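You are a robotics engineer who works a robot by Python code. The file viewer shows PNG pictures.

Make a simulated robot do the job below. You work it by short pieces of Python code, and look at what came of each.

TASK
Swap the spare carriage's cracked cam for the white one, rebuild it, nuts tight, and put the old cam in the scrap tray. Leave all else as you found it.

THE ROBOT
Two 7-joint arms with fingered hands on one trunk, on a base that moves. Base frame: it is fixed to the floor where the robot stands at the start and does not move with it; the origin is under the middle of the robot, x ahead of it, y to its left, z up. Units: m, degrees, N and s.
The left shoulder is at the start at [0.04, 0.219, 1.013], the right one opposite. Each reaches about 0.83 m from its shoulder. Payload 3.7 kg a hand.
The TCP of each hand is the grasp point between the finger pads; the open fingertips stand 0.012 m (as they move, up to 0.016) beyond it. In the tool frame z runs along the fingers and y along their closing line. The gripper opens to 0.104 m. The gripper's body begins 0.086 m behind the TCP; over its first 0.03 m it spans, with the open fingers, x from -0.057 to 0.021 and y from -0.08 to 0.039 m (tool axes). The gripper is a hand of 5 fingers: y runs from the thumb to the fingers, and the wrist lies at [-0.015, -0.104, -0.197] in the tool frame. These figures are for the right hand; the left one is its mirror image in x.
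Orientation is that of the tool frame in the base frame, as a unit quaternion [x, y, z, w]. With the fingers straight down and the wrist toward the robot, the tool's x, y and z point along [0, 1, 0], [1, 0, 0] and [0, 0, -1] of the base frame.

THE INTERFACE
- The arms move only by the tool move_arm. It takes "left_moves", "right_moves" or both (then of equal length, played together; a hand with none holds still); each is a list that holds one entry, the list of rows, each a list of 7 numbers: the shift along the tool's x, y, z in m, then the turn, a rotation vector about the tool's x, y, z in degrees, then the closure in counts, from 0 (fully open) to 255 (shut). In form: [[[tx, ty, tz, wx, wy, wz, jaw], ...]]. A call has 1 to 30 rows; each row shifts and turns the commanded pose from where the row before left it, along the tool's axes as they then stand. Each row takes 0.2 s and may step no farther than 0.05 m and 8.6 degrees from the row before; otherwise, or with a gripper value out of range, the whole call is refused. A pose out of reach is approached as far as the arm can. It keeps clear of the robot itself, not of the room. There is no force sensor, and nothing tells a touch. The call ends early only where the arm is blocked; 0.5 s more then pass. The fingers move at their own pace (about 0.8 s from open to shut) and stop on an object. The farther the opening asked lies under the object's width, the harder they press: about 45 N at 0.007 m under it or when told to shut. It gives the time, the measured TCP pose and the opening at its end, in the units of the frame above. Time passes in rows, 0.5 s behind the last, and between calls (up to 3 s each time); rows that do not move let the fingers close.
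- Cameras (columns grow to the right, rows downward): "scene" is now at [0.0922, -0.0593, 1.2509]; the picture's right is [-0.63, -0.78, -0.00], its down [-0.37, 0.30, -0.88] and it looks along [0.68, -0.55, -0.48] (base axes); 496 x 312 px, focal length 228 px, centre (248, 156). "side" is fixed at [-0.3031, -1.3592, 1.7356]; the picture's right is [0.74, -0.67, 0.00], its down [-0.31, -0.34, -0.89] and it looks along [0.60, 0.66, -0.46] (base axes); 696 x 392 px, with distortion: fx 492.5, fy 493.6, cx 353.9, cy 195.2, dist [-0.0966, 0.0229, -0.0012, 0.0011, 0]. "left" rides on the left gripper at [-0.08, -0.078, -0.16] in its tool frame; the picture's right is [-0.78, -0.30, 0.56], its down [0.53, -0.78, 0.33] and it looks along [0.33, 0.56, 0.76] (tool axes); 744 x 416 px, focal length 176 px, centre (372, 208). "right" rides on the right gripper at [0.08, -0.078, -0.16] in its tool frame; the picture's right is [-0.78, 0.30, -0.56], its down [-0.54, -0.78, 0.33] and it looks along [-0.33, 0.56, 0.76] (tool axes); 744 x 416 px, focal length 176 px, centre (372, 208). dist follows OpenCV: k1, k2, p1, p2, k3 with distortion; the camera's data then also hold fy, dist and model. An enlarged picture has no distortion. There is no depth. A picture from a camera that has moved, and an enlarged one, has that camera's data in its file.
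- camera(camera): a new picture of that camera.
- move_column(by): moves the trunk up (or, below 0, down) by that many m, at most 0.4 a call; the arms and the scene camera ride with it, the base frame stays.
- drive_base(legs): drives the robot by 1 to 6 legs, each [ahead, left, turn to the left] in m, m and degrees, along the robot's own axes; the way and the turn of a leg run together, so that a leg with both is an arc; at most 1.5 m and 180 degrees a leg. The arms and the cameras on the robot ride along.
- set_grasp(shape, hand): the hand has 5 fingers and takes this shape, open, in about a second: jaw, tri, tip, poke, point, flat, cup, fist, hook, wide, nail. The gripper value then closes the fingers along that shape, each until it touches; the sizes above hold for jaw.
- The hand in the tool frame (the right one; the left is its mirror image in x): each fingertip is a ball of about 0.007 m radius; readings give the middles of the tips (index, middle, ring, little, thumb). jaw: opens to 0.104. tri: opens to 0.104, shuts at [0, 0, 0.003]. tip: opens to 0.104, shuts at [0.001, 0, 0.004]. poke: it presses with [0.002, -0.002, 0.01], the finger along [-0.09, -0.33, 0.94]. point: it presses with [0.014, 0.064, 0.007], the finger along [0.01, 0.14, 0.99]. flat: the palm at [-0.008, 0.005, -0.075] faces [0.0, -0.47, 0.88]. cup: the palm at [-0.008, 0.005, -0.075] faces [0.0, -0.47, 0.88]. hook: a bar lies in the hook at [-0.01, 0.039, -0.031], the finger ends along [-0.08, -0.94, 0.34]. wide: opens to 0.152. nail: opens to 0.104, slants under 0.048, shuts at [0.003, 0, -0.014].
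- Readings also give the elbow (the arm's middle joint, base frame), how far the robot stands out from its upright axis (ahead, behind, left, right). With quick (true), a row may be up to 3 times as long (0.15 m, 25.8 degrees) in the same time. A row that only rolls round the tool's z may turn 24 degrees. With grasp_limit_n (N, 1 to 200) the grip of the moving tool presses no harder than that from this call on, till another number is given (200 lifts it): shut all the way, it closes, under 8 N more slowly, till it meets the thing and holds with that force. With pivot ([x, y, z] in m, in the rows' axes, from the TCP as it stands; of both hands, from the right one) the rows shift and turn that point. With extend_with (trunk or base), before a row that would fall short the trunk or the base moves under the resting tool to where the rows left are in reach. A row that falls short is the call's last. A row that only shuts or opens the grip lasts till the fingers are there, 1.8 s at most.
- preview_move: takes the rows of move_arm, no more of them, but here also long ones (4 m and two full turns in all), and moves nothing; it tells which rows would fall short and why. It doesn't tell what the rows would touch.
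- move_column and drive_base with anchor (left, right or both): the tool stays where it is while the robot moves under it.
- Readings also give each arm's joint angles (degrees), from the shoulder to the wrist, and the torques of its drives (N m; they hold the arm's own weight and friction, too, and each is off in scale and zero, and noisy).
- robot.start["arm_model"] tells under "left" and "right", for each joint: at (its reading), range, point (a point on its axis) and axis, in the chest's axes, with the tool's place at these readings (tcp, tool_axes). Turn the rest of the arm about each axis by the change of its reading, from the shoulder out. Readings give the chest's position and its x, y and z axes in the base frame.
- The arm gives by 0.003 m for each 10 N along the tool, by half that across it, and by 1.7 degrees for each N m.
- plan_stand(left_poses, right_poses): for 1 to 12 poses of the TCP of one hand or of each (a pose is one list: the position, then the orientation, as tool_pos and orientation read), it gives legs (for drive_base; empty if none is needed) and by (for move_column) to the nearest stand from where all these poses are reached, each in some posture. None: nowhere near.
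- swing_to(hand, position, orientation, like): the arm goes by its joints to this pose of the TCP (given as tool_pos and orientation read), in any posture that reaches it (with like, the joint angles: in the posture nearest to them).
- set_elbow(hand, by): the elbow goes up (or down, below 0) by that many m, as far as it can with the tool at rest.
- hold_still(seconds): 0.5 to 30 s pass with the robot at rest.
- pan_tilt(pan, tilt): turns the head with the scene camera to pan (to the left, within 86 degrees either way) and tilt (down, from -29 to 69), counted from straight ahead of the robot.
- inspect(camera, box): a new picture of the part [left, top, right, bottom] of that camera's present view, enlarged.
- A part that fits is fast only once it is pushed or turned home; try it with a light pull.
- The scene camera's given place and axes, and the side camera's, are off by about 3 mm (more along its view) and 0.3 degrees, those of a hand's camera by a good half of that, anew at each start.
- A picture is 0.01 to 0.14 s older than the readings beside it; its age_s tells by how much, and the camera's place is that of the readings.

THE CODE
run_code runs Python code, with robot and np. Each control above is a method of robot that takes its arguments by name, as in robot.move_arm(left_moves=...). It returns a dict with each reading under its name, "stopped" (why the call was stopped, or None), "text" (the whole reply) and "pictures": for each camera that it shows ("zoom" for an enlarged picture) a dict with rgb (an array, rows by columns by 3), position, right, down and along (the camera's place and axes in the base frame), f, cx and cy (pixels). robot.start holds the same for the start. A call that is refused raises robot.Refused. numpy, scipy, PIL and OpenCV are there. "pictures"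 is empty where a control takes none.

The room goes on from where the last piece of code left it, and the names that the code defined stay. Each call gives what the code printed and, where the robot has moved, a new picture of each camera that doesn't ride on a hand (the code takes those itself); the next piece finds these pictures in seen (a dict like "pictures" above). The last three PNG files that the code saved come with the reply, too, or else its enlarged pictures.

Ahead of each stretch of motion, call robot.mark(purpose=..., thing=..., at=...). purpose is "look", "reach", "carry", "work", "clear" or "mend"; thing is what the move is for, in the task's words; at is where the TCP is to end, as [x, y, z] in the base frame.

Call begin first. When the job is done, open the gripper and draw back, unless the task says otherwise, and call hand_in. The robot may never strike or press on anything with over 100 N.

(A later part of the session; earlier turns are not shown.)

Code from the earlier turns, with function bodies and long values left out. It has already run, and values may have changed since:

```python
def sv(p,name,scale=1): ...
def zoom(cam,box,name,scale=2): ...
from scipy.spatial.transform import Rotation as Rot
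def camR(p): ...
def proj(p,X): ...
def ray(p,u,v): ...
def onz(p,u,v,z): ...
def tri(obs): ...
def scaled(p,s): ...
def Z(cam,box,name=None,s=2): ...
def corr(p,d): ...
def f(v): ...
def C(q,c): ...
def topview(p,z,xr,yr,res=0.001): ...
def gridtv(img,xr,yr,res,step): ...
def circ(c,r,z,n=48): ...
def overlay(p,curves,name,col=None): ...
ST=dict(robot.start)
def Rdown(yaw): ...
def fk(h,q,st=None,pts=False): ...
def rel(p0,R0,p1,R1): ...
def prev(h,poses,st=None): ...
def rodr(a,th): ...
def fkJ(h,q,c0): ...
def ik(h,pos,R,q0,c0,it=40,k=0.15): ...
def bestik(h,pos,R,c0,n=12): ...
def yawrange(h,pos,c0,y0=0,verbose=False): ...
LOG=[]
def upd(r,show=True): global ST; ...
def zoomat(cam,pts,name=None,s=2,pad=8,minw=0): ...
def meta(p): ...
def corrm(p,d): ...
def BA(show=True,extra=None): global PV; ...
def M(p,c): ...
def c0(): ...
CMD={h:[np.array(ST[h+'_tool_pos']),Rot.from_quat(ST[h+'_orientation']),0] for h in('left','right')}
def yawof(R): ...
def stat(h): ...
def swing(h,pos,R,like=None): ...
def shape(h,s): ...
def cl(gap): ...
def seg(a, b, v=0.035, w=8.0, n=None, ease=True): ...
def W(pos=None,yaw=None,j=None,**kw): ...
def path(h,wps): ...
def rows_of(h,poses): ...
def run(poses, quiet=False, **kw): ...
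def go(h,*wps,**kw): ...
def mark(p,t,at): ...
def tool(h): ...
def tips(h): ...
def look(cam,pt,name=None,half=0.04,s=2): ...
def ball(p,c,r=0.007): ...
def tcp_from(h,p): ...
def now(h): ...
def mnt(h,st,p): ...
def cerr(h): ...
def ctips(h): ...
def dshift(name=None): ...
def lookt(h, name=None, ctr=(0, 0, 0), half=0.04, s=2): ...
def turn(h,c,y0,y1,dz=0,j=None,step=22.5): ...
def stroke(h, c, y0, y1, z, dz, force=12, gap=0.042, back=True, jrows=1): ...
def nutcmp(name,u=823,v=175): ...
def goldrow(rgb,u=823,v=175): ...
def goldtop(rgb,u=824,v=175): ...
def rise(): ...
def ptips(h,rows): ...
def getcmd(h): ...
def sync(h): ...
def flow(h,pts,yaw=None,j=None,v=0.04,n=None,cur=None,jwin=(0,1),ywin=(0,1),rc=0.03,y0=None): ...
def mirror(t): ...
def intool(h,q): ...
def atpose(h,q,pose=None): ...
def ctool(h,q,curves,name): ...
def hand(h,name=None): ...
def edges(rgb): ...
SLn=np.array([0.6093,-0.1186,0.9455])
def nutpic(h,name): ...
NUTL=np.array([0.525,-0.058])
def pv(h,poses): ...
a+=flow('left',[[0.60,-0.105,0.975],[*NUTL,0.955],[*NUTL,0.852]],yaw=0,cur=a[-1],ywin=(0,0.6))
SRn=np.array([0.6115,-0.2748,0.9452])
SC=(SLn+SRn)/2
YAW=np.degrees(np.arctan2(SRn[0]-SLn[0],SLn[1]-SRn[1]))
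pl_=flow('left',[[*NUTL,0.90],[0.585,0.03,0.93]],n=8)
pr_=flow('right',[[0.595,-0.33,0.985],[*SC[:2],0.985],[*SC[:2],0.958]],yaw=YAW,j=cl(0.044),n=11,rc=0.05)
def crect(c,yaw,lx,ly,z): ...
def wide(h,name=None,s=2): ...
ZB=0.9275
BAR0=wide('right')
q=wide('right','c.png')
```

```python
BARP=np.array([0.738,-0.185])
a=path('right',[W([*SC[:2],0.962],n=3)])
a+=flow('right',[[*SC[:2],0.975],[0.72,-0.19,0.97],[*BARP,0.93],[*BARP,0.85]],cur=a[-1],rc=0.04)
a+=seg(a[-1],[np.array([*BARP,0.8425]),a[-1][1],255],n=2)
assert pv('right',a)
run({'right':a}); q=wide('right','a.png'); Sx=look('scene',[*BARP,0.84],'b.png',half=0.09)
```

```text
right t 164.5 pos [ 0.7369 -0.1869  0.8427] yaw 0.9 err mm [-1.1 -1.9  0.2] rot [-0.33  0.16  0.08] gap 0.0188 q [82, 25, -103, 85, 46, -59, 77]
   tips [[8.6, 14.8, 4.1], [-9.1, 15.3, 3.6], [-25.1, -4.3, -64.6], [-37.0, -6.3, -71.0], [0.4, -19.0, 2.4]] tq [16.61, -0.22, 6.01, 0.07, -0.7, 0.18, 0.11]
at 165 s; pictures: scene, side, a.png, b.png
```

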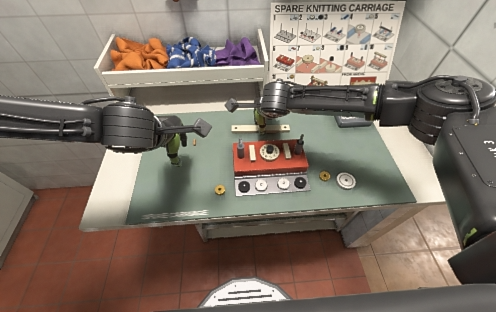

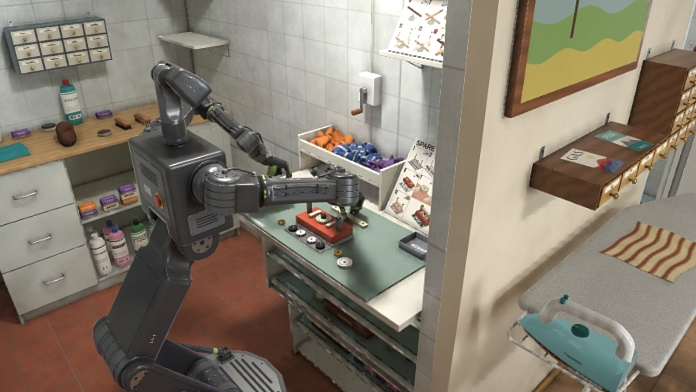

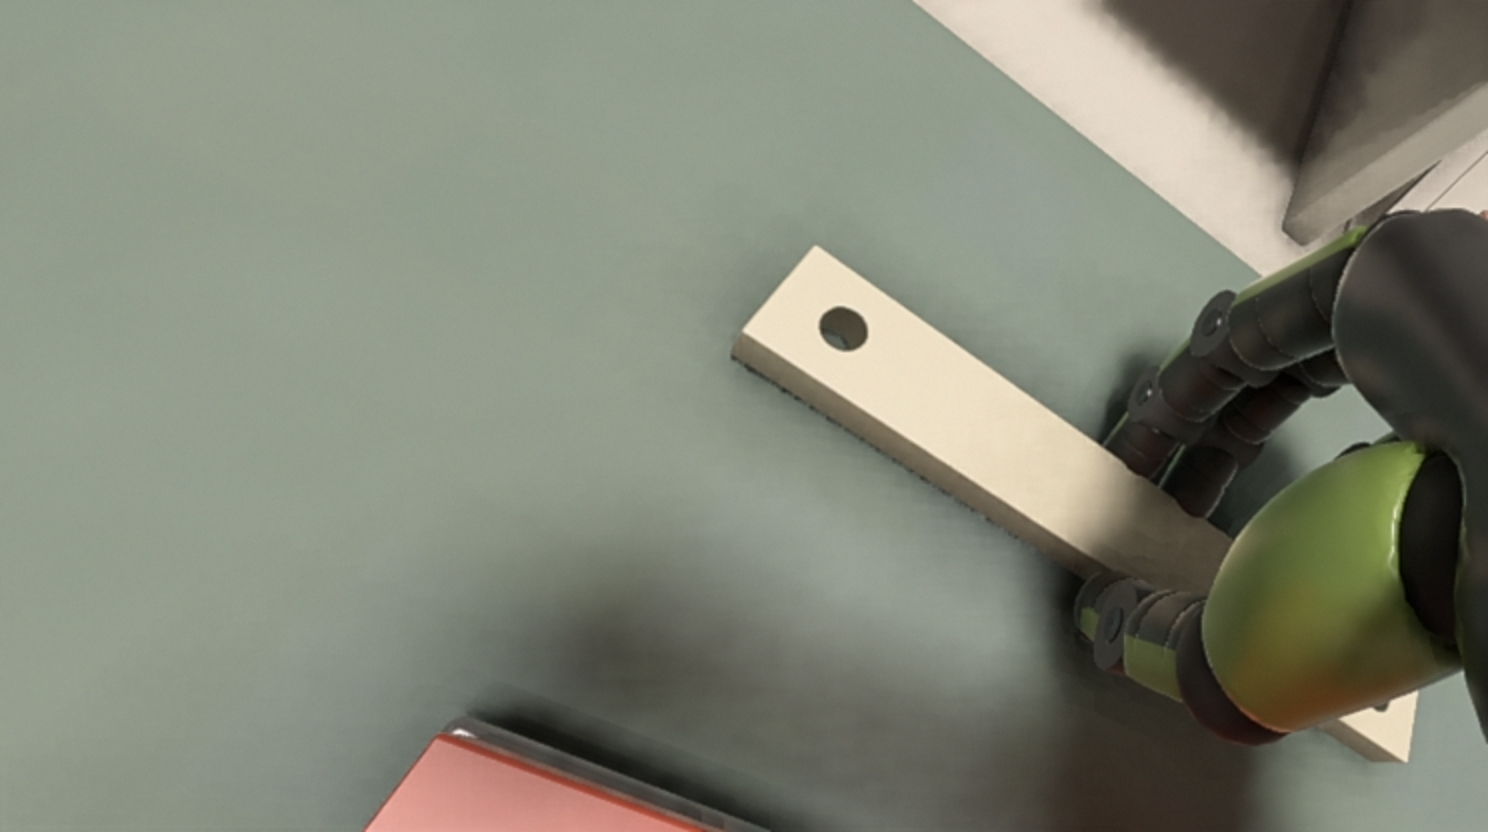

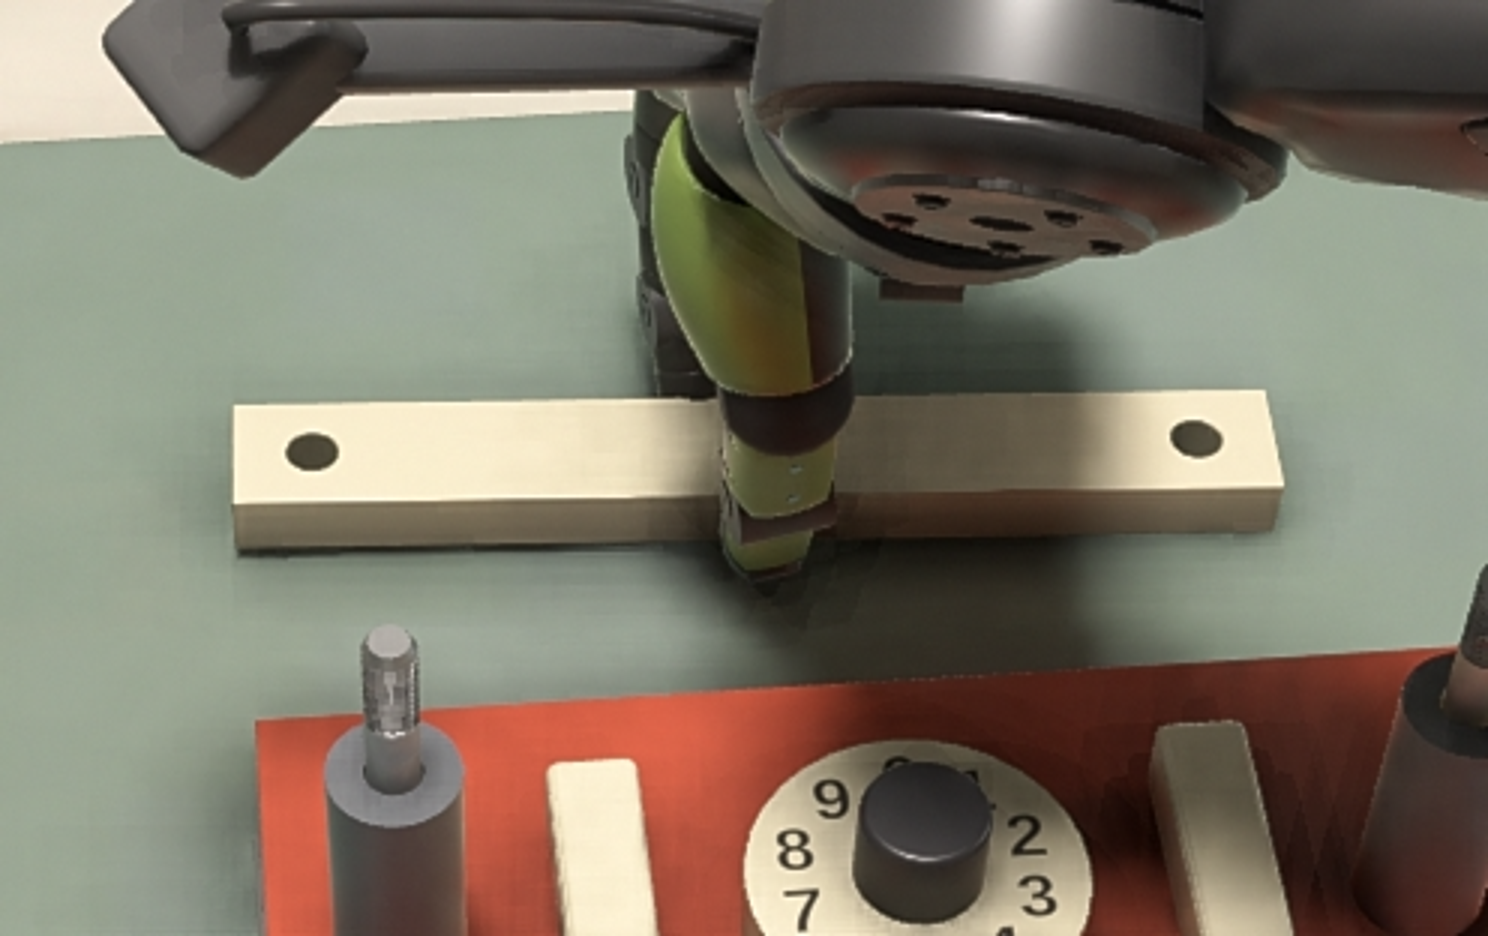

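```python
go('right',W(j=cl(0.040),n=1),quiet=True); BARH=wide('right'); BARPOSE=list(CMD['right'])
ZS=0.910
a=flow('right',[[*BARP,0.93],[0.67,-0.24,0.975],[*SRn[:2],0.975],[*SRn[:2],ZS]],yaw=0,j=cl(0.035),rc=0.035)
assert pv('right',a)
mark('reach','right spacer',[*SRn[:2],ZS])
run({'right':a})
q=hand('right'); overlay(atpose('right',q),[SRn[None],circ(SRn,0.0098,0.917),circ(SRn,0.0098,0.872)],'a.png'); sv(BARH,'b.png')
```

```text
right t 168.5 pos [ 0.612  -0.2784  0.9098] yaw -0.1 err mm [ 0.5 -3.6 -0.2] rot [ 0.    0.   -0.08] gap 0.0346 q [91, 51, -104, 124, 45, -71, 84]
   tips [[8.6, 25.5, 3.8], [-8.6, 24.6, 3.9], [-24.8, -7.3, -54.9], [-35.8, -8.1, -61.6], [-0.3, -25.6, 3.1]] tq [11.66, -0.56, 5.86, 0.1, -0.82, 0.17, 0.07]
at 169 s; pictures: scene, side, a.png, b.png
```

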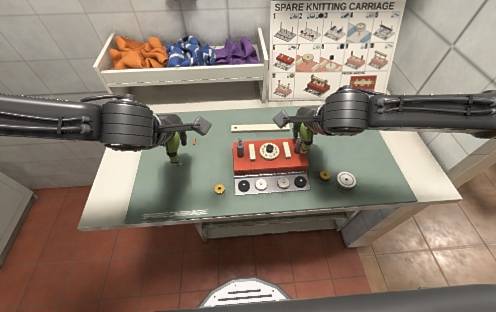

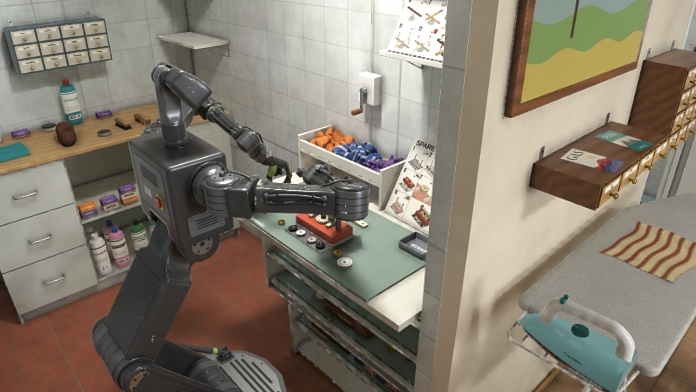

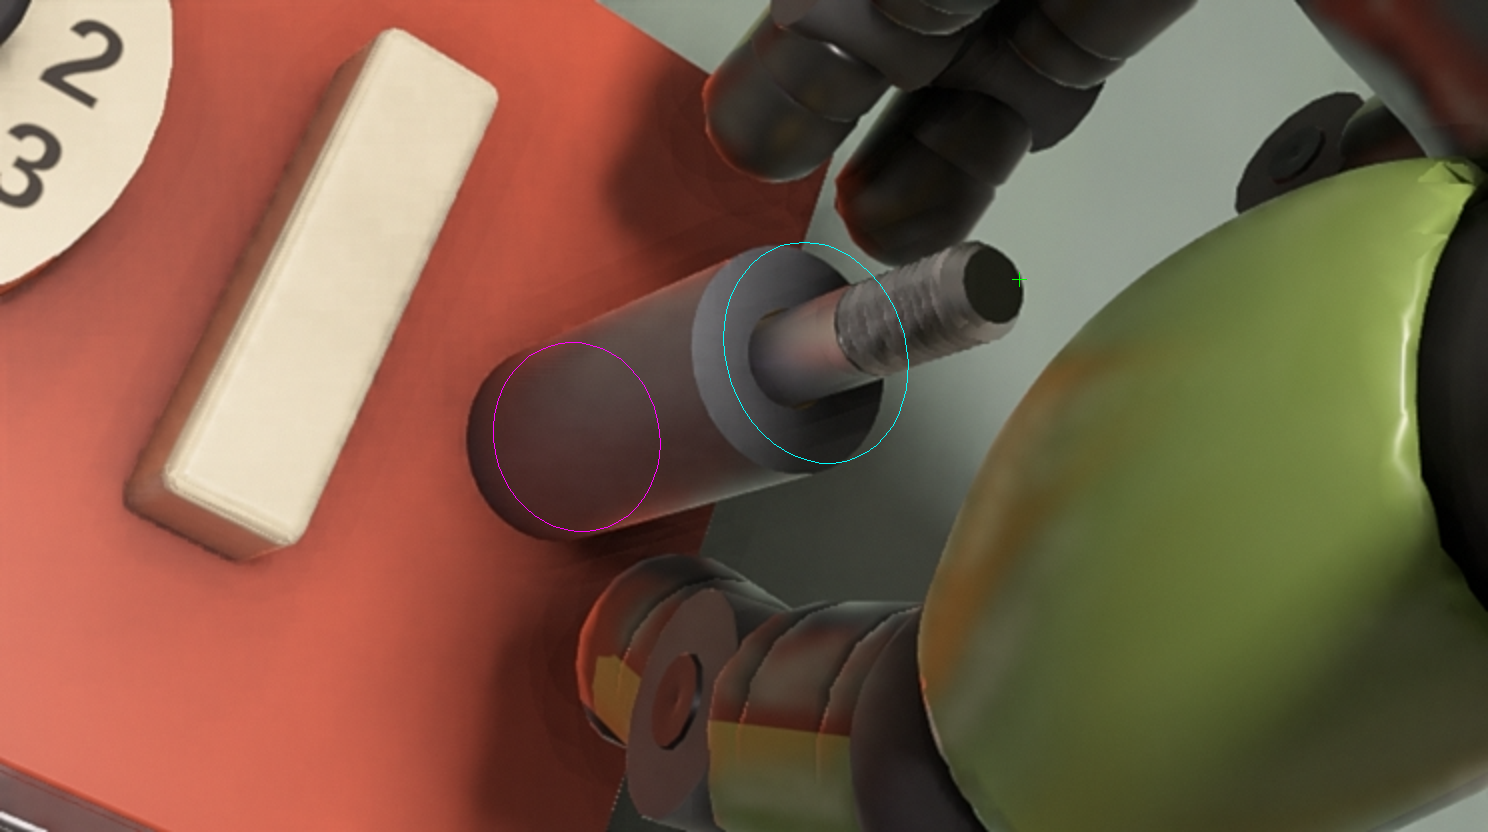

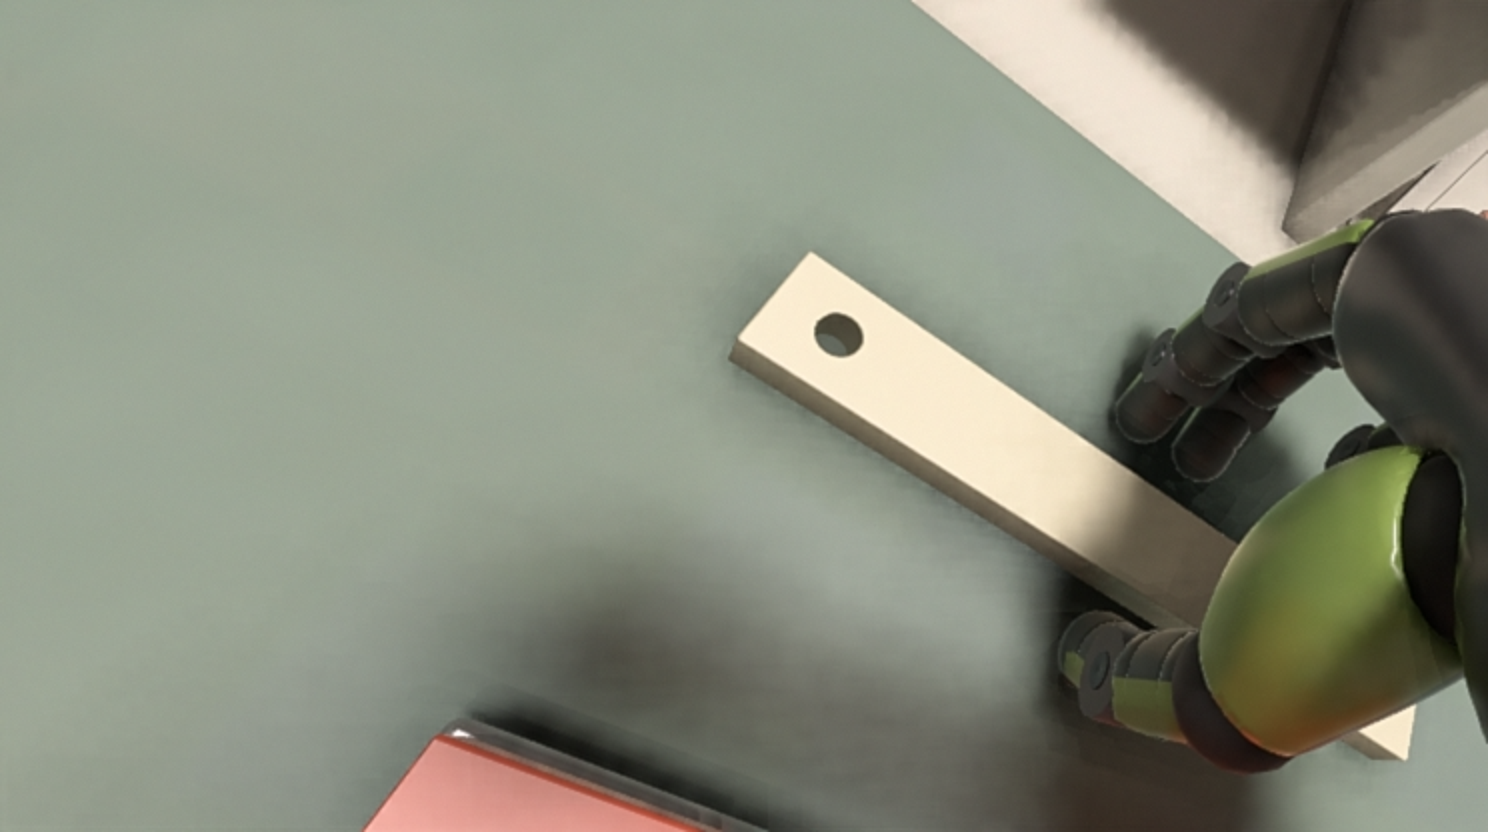

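```python
sync('right'); o=onz(intool('right',q),993,283,CMD['right'][0][2]-0.9452); print('stud in tool',o,'base',CMD['right'][0]+CMD['right'][1].apply(o))
for l in LOG[-4:]: print(l['t'],l['chest position'],l['chest axes'][2],l['robot x, y, heading'])
```

```text
right cmd [ 0.6114 -0.275   0.9099] diff mm [-0.12 -0.19 -0.12] rot [0.   0.07 0.04] rms 0.21
  tips [[8.2, 25.3, 3.8], [-8.8, 25.2, 3.7], [-24.9, -7.0, -55.2], [-35.9, -8.0, -62.2], [0.2, -25.7, 2.8]]
stud in tool [ 0.00235851 -0.00161069 -0.03531691] base [ 0.60981075 -0.27263981  0.94520209]
161.5 [0.1514, -0.1088, 1.1725] [0.0023, 0.0001, 1.0] [0.148, -0.1111, 0.2]
164.5 [0.1515, -0.109, 1.1737] [0.0027, 0.0004, 1.0] [0.148, -0.1111, 0.2]
166.0 [0.1515, -0.109, 1.1737] [0.0027, 0.0004, 1.0] [0.148, -0.111, 0.2]
168.5 [0.1489, -0.1087, 1.1701] [0.002, -0.0002, 1.0] [0.148, -0.111, 0.2]
at 169 s; pictures: scene, side
```

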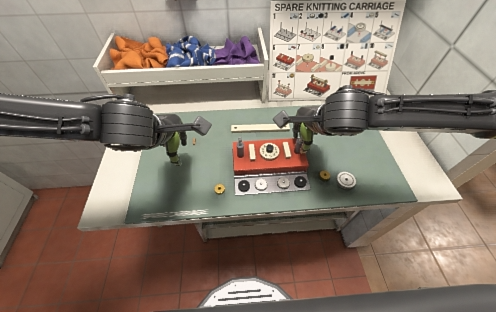

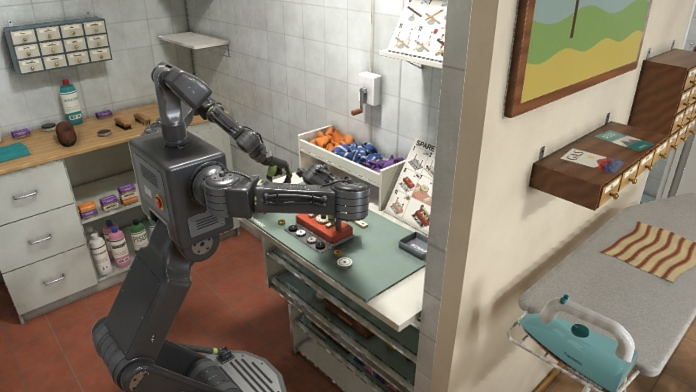

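```python
q2=hand('right'); print(q['position'],q2['position']); overlay(atpose('right',q2),[SRn[None],circ(SRn,0.0098,0.917),circ(SRn,0.0098,0.872)],'a.png'); cerr('right')
Sx=look('scene',[*SC[:2],0.90],None,half=0.09); overlay(Sx,[SLn[None],SRn[None],crect(SC,YAW,0.095,0.196,0.872)],'b.png')
```

```text
[ 0.5343 -0.1971  1.0705] [ 0.5343 -0.1971  1.0705]
  cam-tcp [ 0.6117 -0.2774  0.9098] err [ 0.3 -2.4 -0.1] rot [ 0.21 -0.13 -0.15]
at 169 s; pictures: a.png, b.png
```

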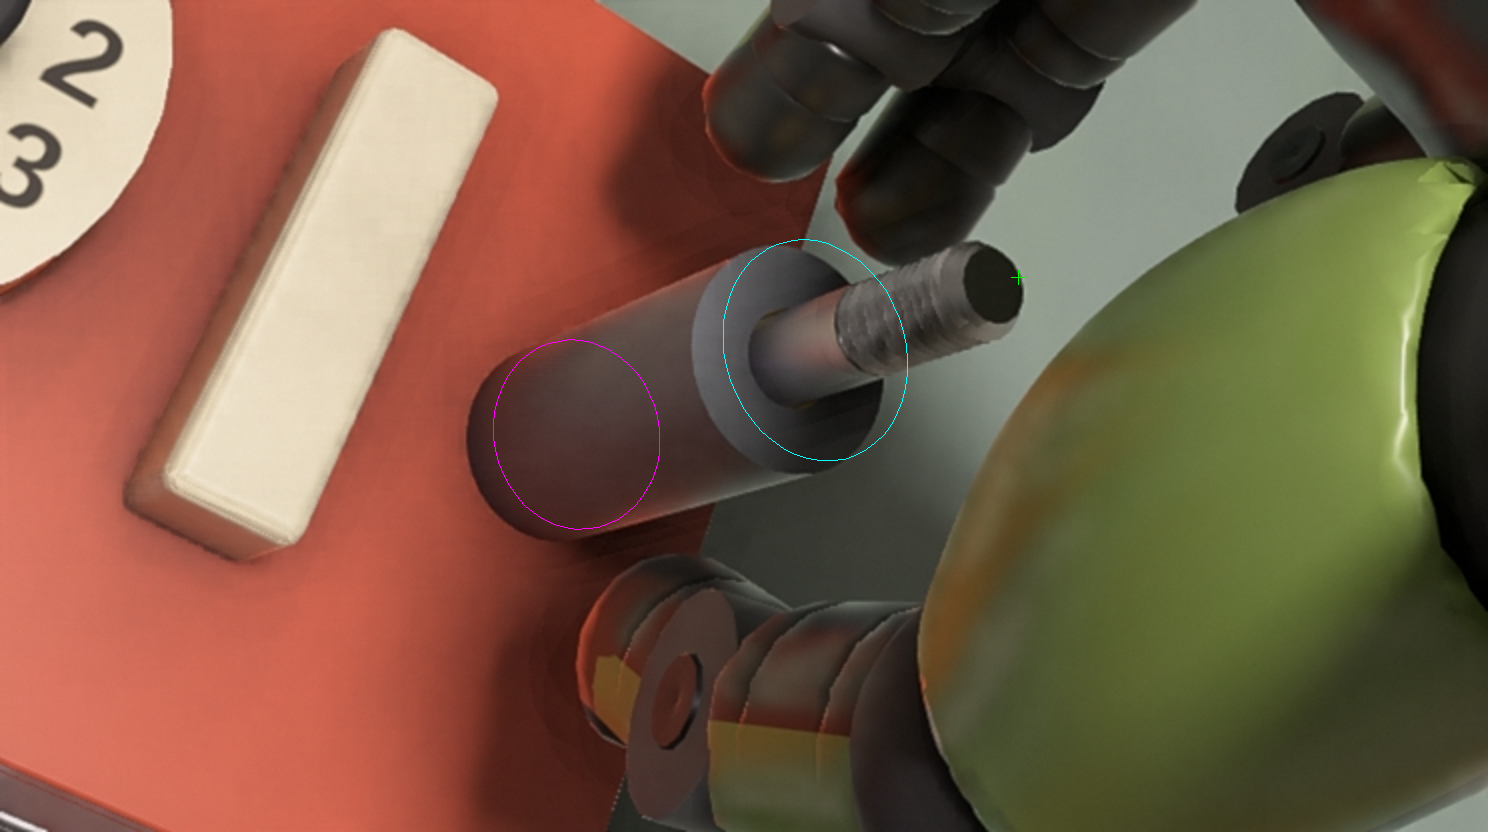

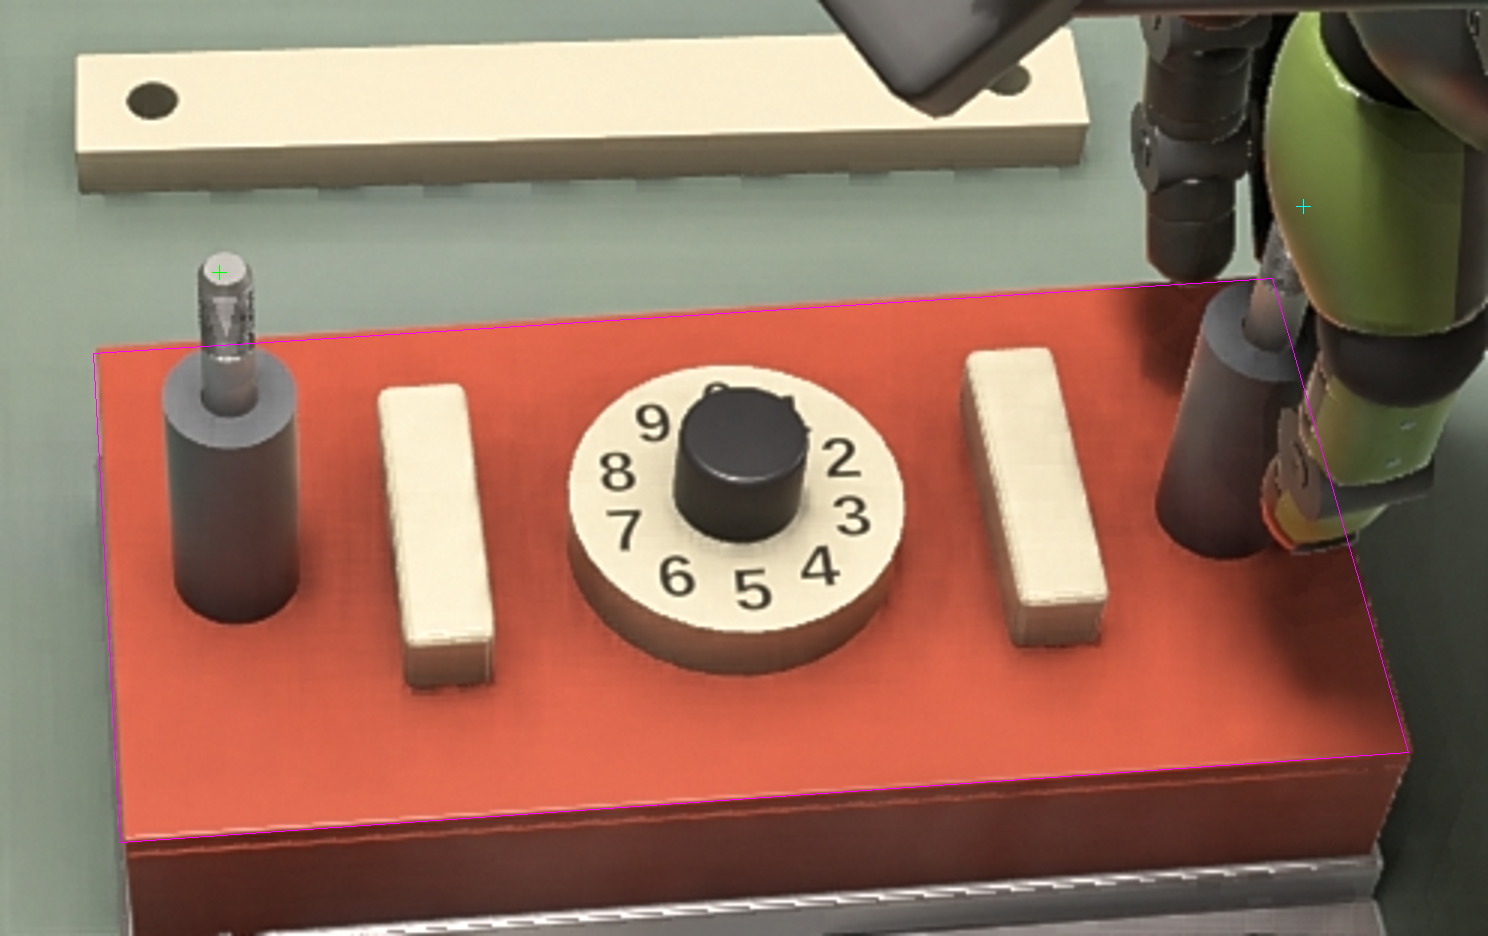

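```python
go('right',W(j=cl(0.028),n=1)); cerr('right')
q2=hand('right'); overlay(atpose('right',q2),[SRn[None],circ(SRn,0.0098,0.917),circ(SRn,0.0098,0.872)],'a.png'); print(ST['chest position'])
```

```text
right t 169.6 pos [ 0.6123 -0.2783  0.9097] yaw -0.1 err mm [ 0.9 -3.3 -0.2] rot [-0.   -0.07 -0.12] gap 0.0273 q [91, 51, -104, 123, 45, -71, 84]
   tips [[6.9, 20.6, 4.1], [-8.8, 20.7, 4.4], [-24.4, -6.8, -56.1], [-37.1, -7.9, -62.5], [0.2, -21.9, 2.9]] tq [12.33, -0.36, 6.06, 0.07, -0.69, 0.13, -0.01]
  cam-tcp [ 0.612  -0.2774  0.9096] err [ 0.6 -2.4 -0.2] rot [ 0.23 -0.12 -0.15]
[0.1489, -0.1087, 1.1701]
at 170 s; pictures: scene, side, a.png
```

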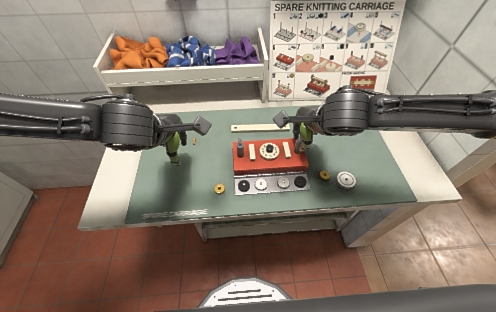

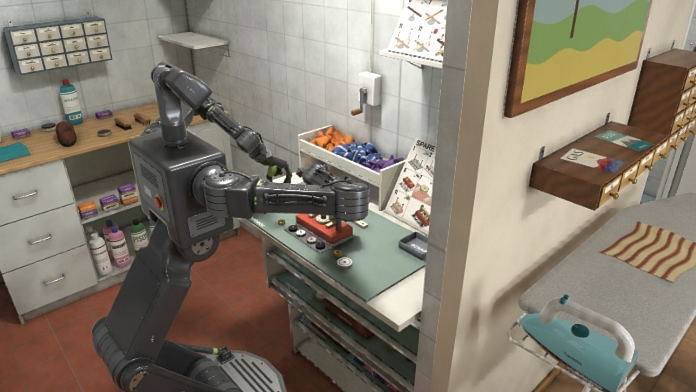

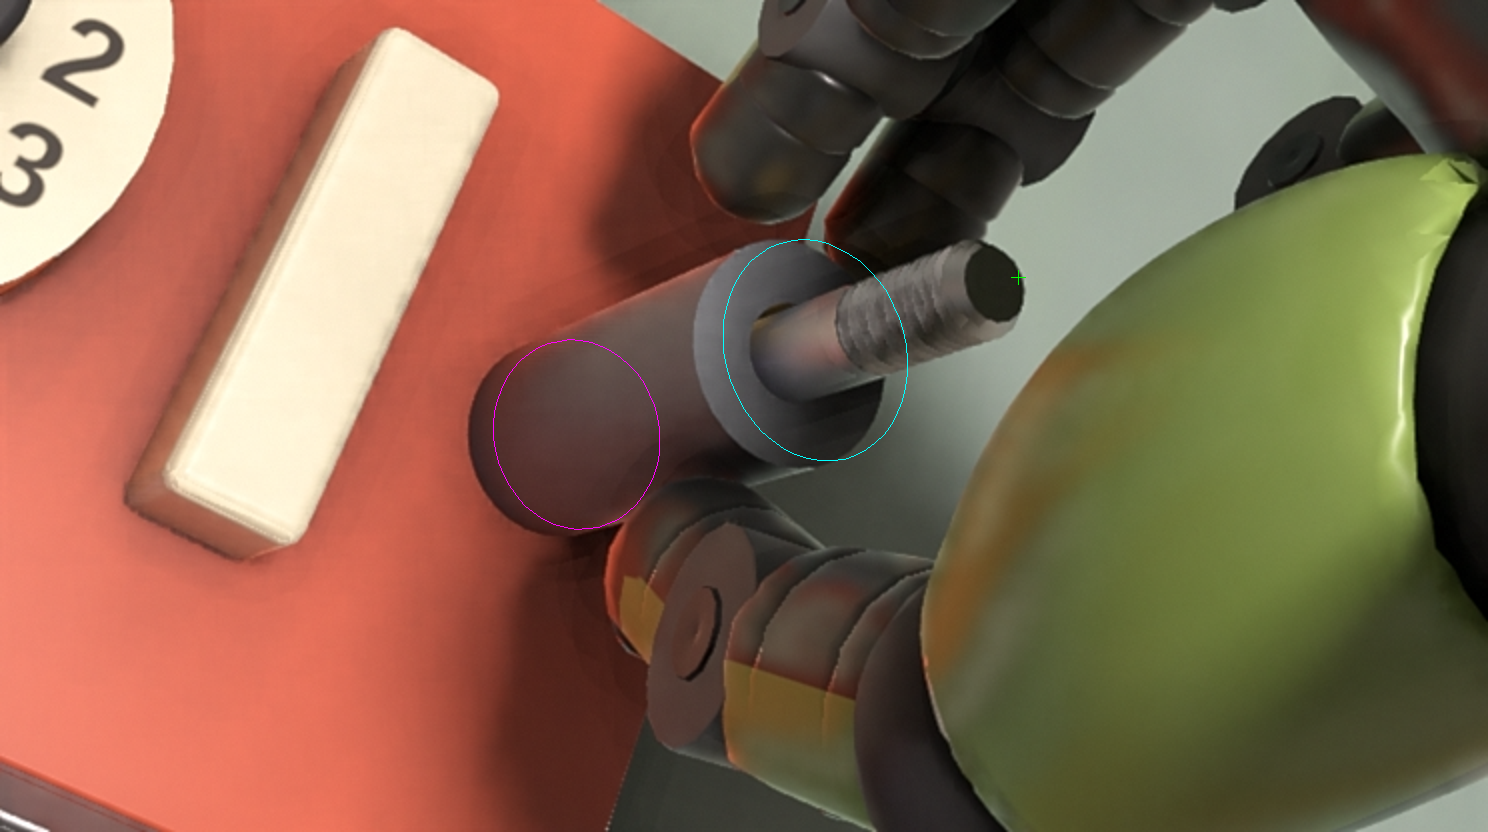

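```python
go('right',W(d=[-0.0013,0.0023,0],n=1),W(j=255,n=1),grasp_limit_n=9); cerr('right')
q2=hand('right'); zt=CMD['right'][0][2]; ctool('right',q2,[np.array([[0,0,zt-0.9452]]),circ([0,0],0.0098,zt-0.917),circ([0,0],0.0098,zt-0.872)],'a.png'); SPR0=q2
```

```text
right t 171.3 pos [ 0.6095 -0.2741  0.9104] yaw -0.1 err mm [-0.6 -1.4  0.5] rot [-0.   -0.07 -0.12] gap 0.011 q [91, 51, -104, 124, 45, -72, 84]
   tips [[8.7, 11.1, 4.3], [-8.8, 11.6, 4.0], [-25.1, -6.6, -59.5], [-36.0, -7.6, -66.3], [0.3, -14.6, 2.3]] tq [11.82, 0.0, 5.95, 0.32, -0.7, 0.04, 0.01]
  cam-tcp [ 0.6088 -0.2734  0.9094] err [-1.2 -0.7 -0.5] rot [ 0.21 -0.05 -0.19]
at 171 s; pictures: scene, side, a.png
```

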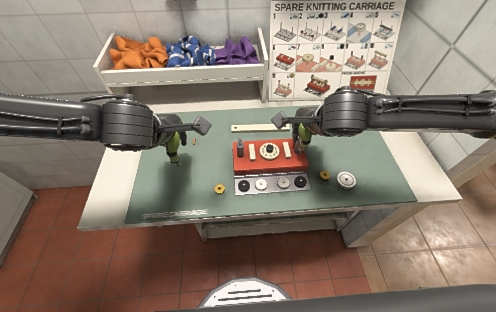

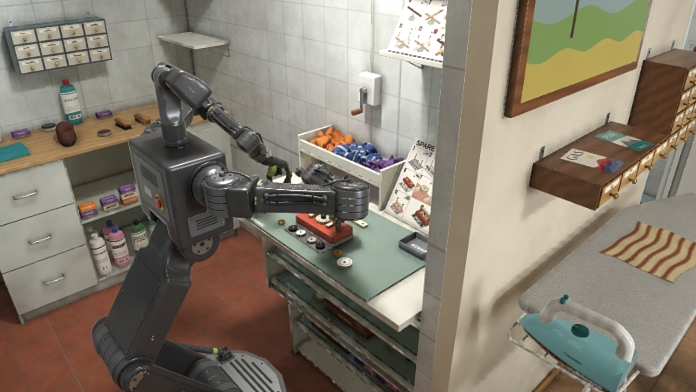

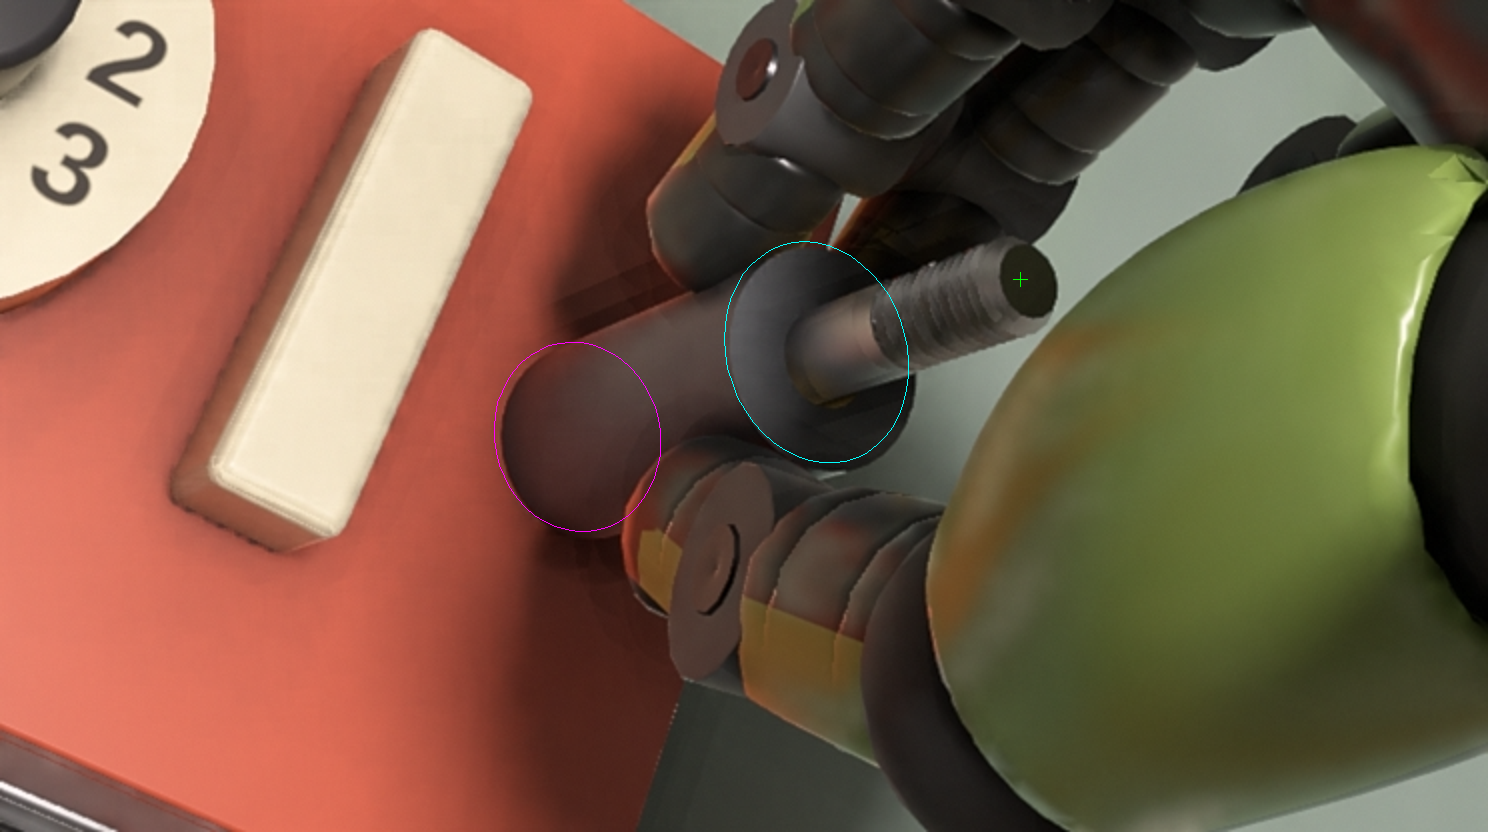

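```python
SPRP=np.array([0.712,-0.338])
a=path('right',[W([0.6106,-0.2736,0.92],n=1),W([0.6110,-0.2742,0.988],n=5)])
a+=flow('right',[[0.6110,-0.2742,1.0],[0.70,-0.33,0.985],[*SPRP,0.94],[*SPRP,0.878]],cur=a[-1],rc=0.035)
a+=seg(a[-1],[np.array([*SPRP,0.8688]),a[-1][1],255],n=2)
assert pv('right',a)
mark('carry','right spacer',[*SPRP,0.8688])
run({'right':a}); q2=hand('right'); ctool('right',q2,[circ([0,0],0.0098,zt-0.917),circ([0,0],0.0098,zt-0.872)],'a.png'); Sx=look('scene',[*SPRP,0.86],'b.png')
```

```text
right t 174.9 pos [ 0.7109 -0.3384  0.8694] yaw -0.1 err mm [-1.1 -0.4  0.6] rot [ 0.    0.   -0.12] gap 0.0106 q [86, 50, -104, 98, 50, -54, 66]
   tips [[9.0, 10.3, 3.5], [-9.4, 11.5, 4.4], [-25.0, -3.7, -66.7], [-36.6, -5.7, -70.9], [0.3, -14.6, 2.3]] tq [14.15, 0.11, 6.48, 0.04, -0.62, 0.3, 0.06]
at 175 s; pictures: scene, side, a.png, b.png
```

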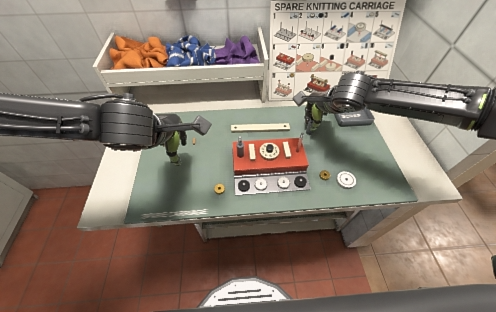

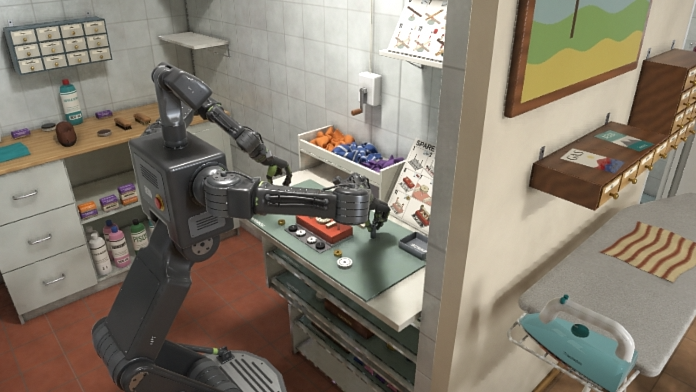

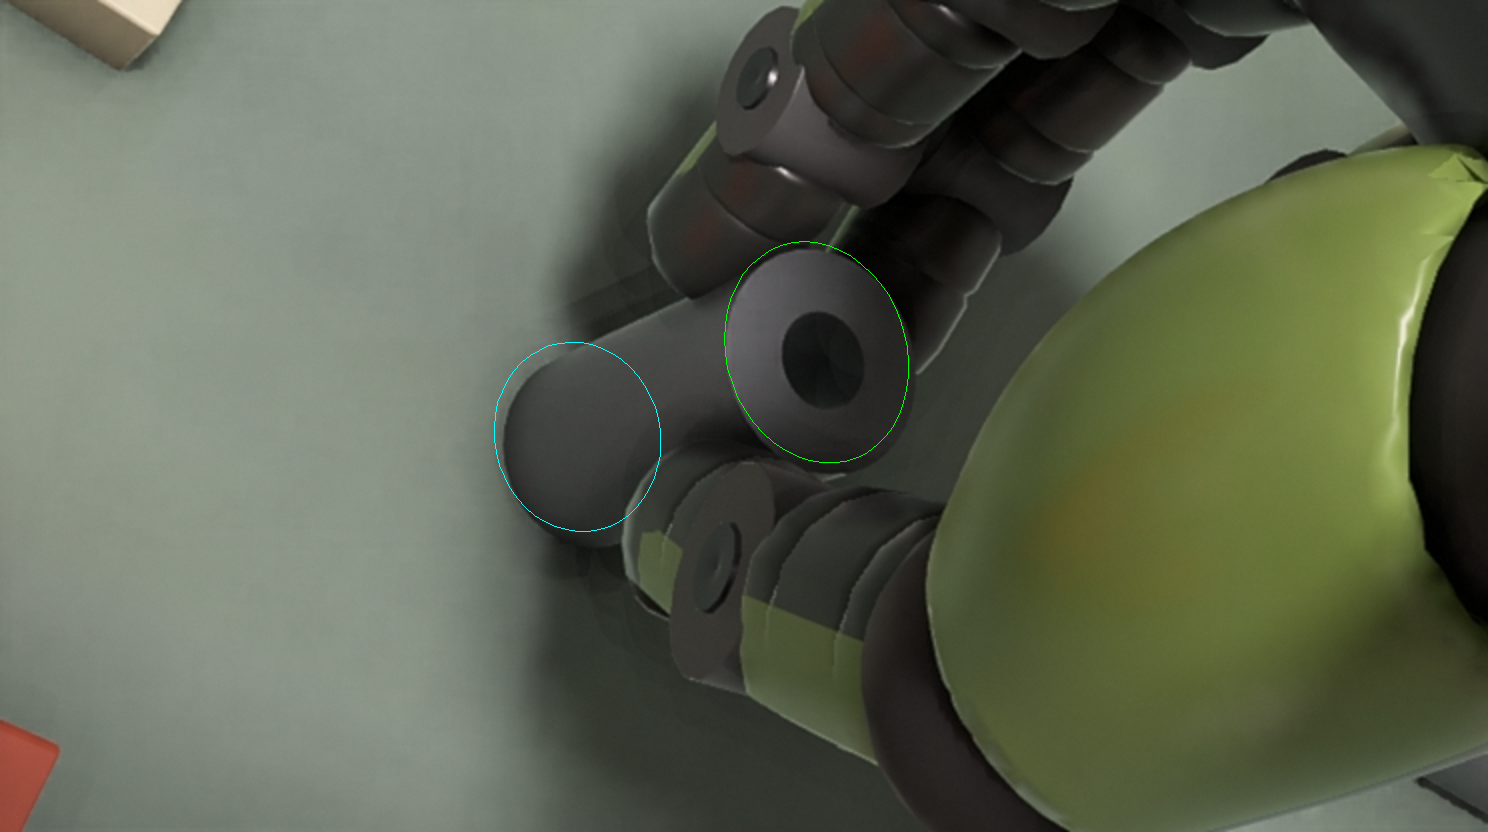

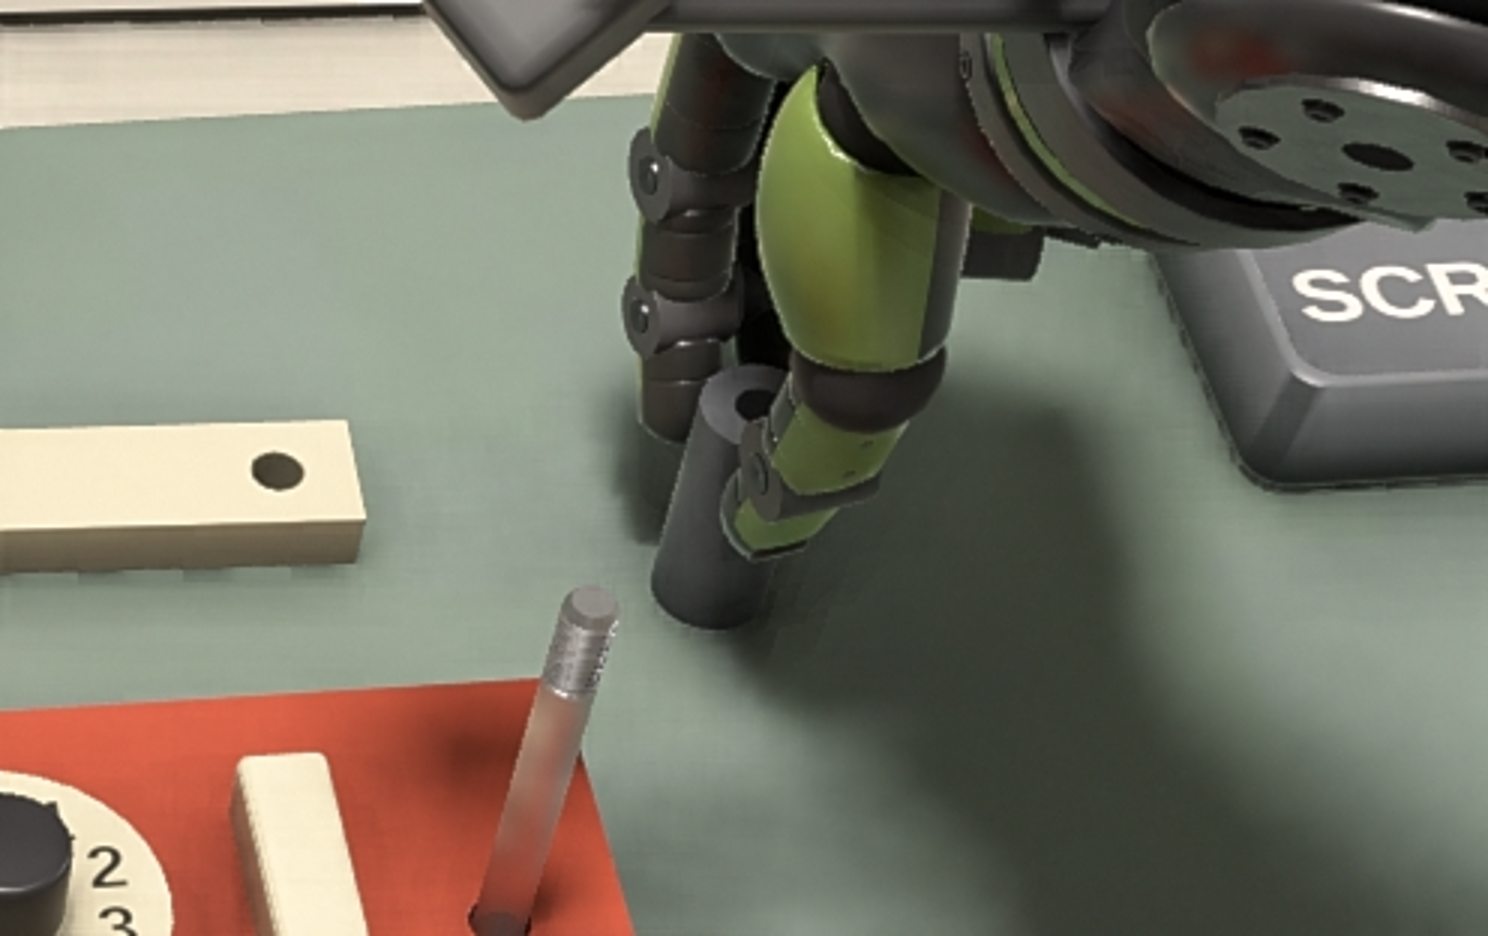

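```python
go('right',W(j=cl(0.036),n=1),quiet=True); SPRH=hand('right'); ctool('right',SPRH,[circ([0,0],0.0098,zt-0.917),circ([0,0],0.0098,zt-0.872)],'b.png'); SPRPOSE=list(CMD['right'])
sync('left')
pr_=flow('right',[[*SPRP,0.915],[0.68,-0.365,0.975]],n=6)
pl_=flow('left',[[0.60,-0.05,0.985],[*SLn[:2],0.98],[*SLn[:2],ZS+0.012]],yaw=0,j=cl(0.036),rc=0.035,n=9)
pl_+=seg(pl_[-1],[np.array([*SLn[:2],ZS]),pl_[-1][1],pl_[-1][2]],n=2)
assert pv('left',pl_) and pv('right',pr_)
mark('reach','left spacer',[*SLn[:2],ZS])
run({'left':pl_,'right':pr_}); cerr('left')
q=hand('left'); ctool('left',q,[np.array([[0,0,ZS-0.9455]]),circ([0,0],0.0098,ZS-0.917),circ([0,0],0.0098,ZS-0.872)],'a.png')
```

```text
left cmd [0.5851 0.0299 0.9301] diff mm [ 0.15 -0.09  0.06] rot [-0.    0.02 -0.03] rms 0.22
  tips [[-7.9, 28.0, 4.0], [9.1, 28.0, 2.9], [25.2, -6.9, -55.9], [37.2, -8.0, -61.9], [0.1, -29.0, 3.0]]
left t 179.8 pos [ 0.6108 -0.1185  0.9091] yaw 0.2 err mm [ 1.5  0.1 -0.9] rot [0.16 0.16 0.16] gap 0.0369 q [99, 14, -112, 109, 54, -75, 106]
   tips [[-8.1, 25.2, 3.6], [8.8, 24.8, 4.5], [24.5, -6.7, -55.0], [37.4, -8.5, -62.2], [0.0, -26.2, 2.9]] tq [14.59, -0.36, 6.03, -1.66, -0.74, -0.13, 0.1]
right t 179.8 pos [ 0.6805 -0.3662  0.9731] yaw -0.1 err mm [ 0.5 -1.2 -1.9] rot [ 0.    0.   -0.12] gap 0.0373 q [98, 59, -101, 109, 62, -63, 58]
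   tips [[8.0, 25.1, 4.8], [-9.1, 25.0, 4.1], [-24.7, -7.5, -54.9], [-36.3, -8.8, -61.7], [-0.2, -25.7, 3.5]] tq [12.97, -1.33, 6.84, -0.9, -0.51, 0.25, 0.09]
  cam-tcp [ 0.6101 -0.1182  0.9085] err [ 0.8  0.4 -1.5] rot [0.17 0.19 0.16]
at 180 s; pictures: scene, side, b.png, a.png
```

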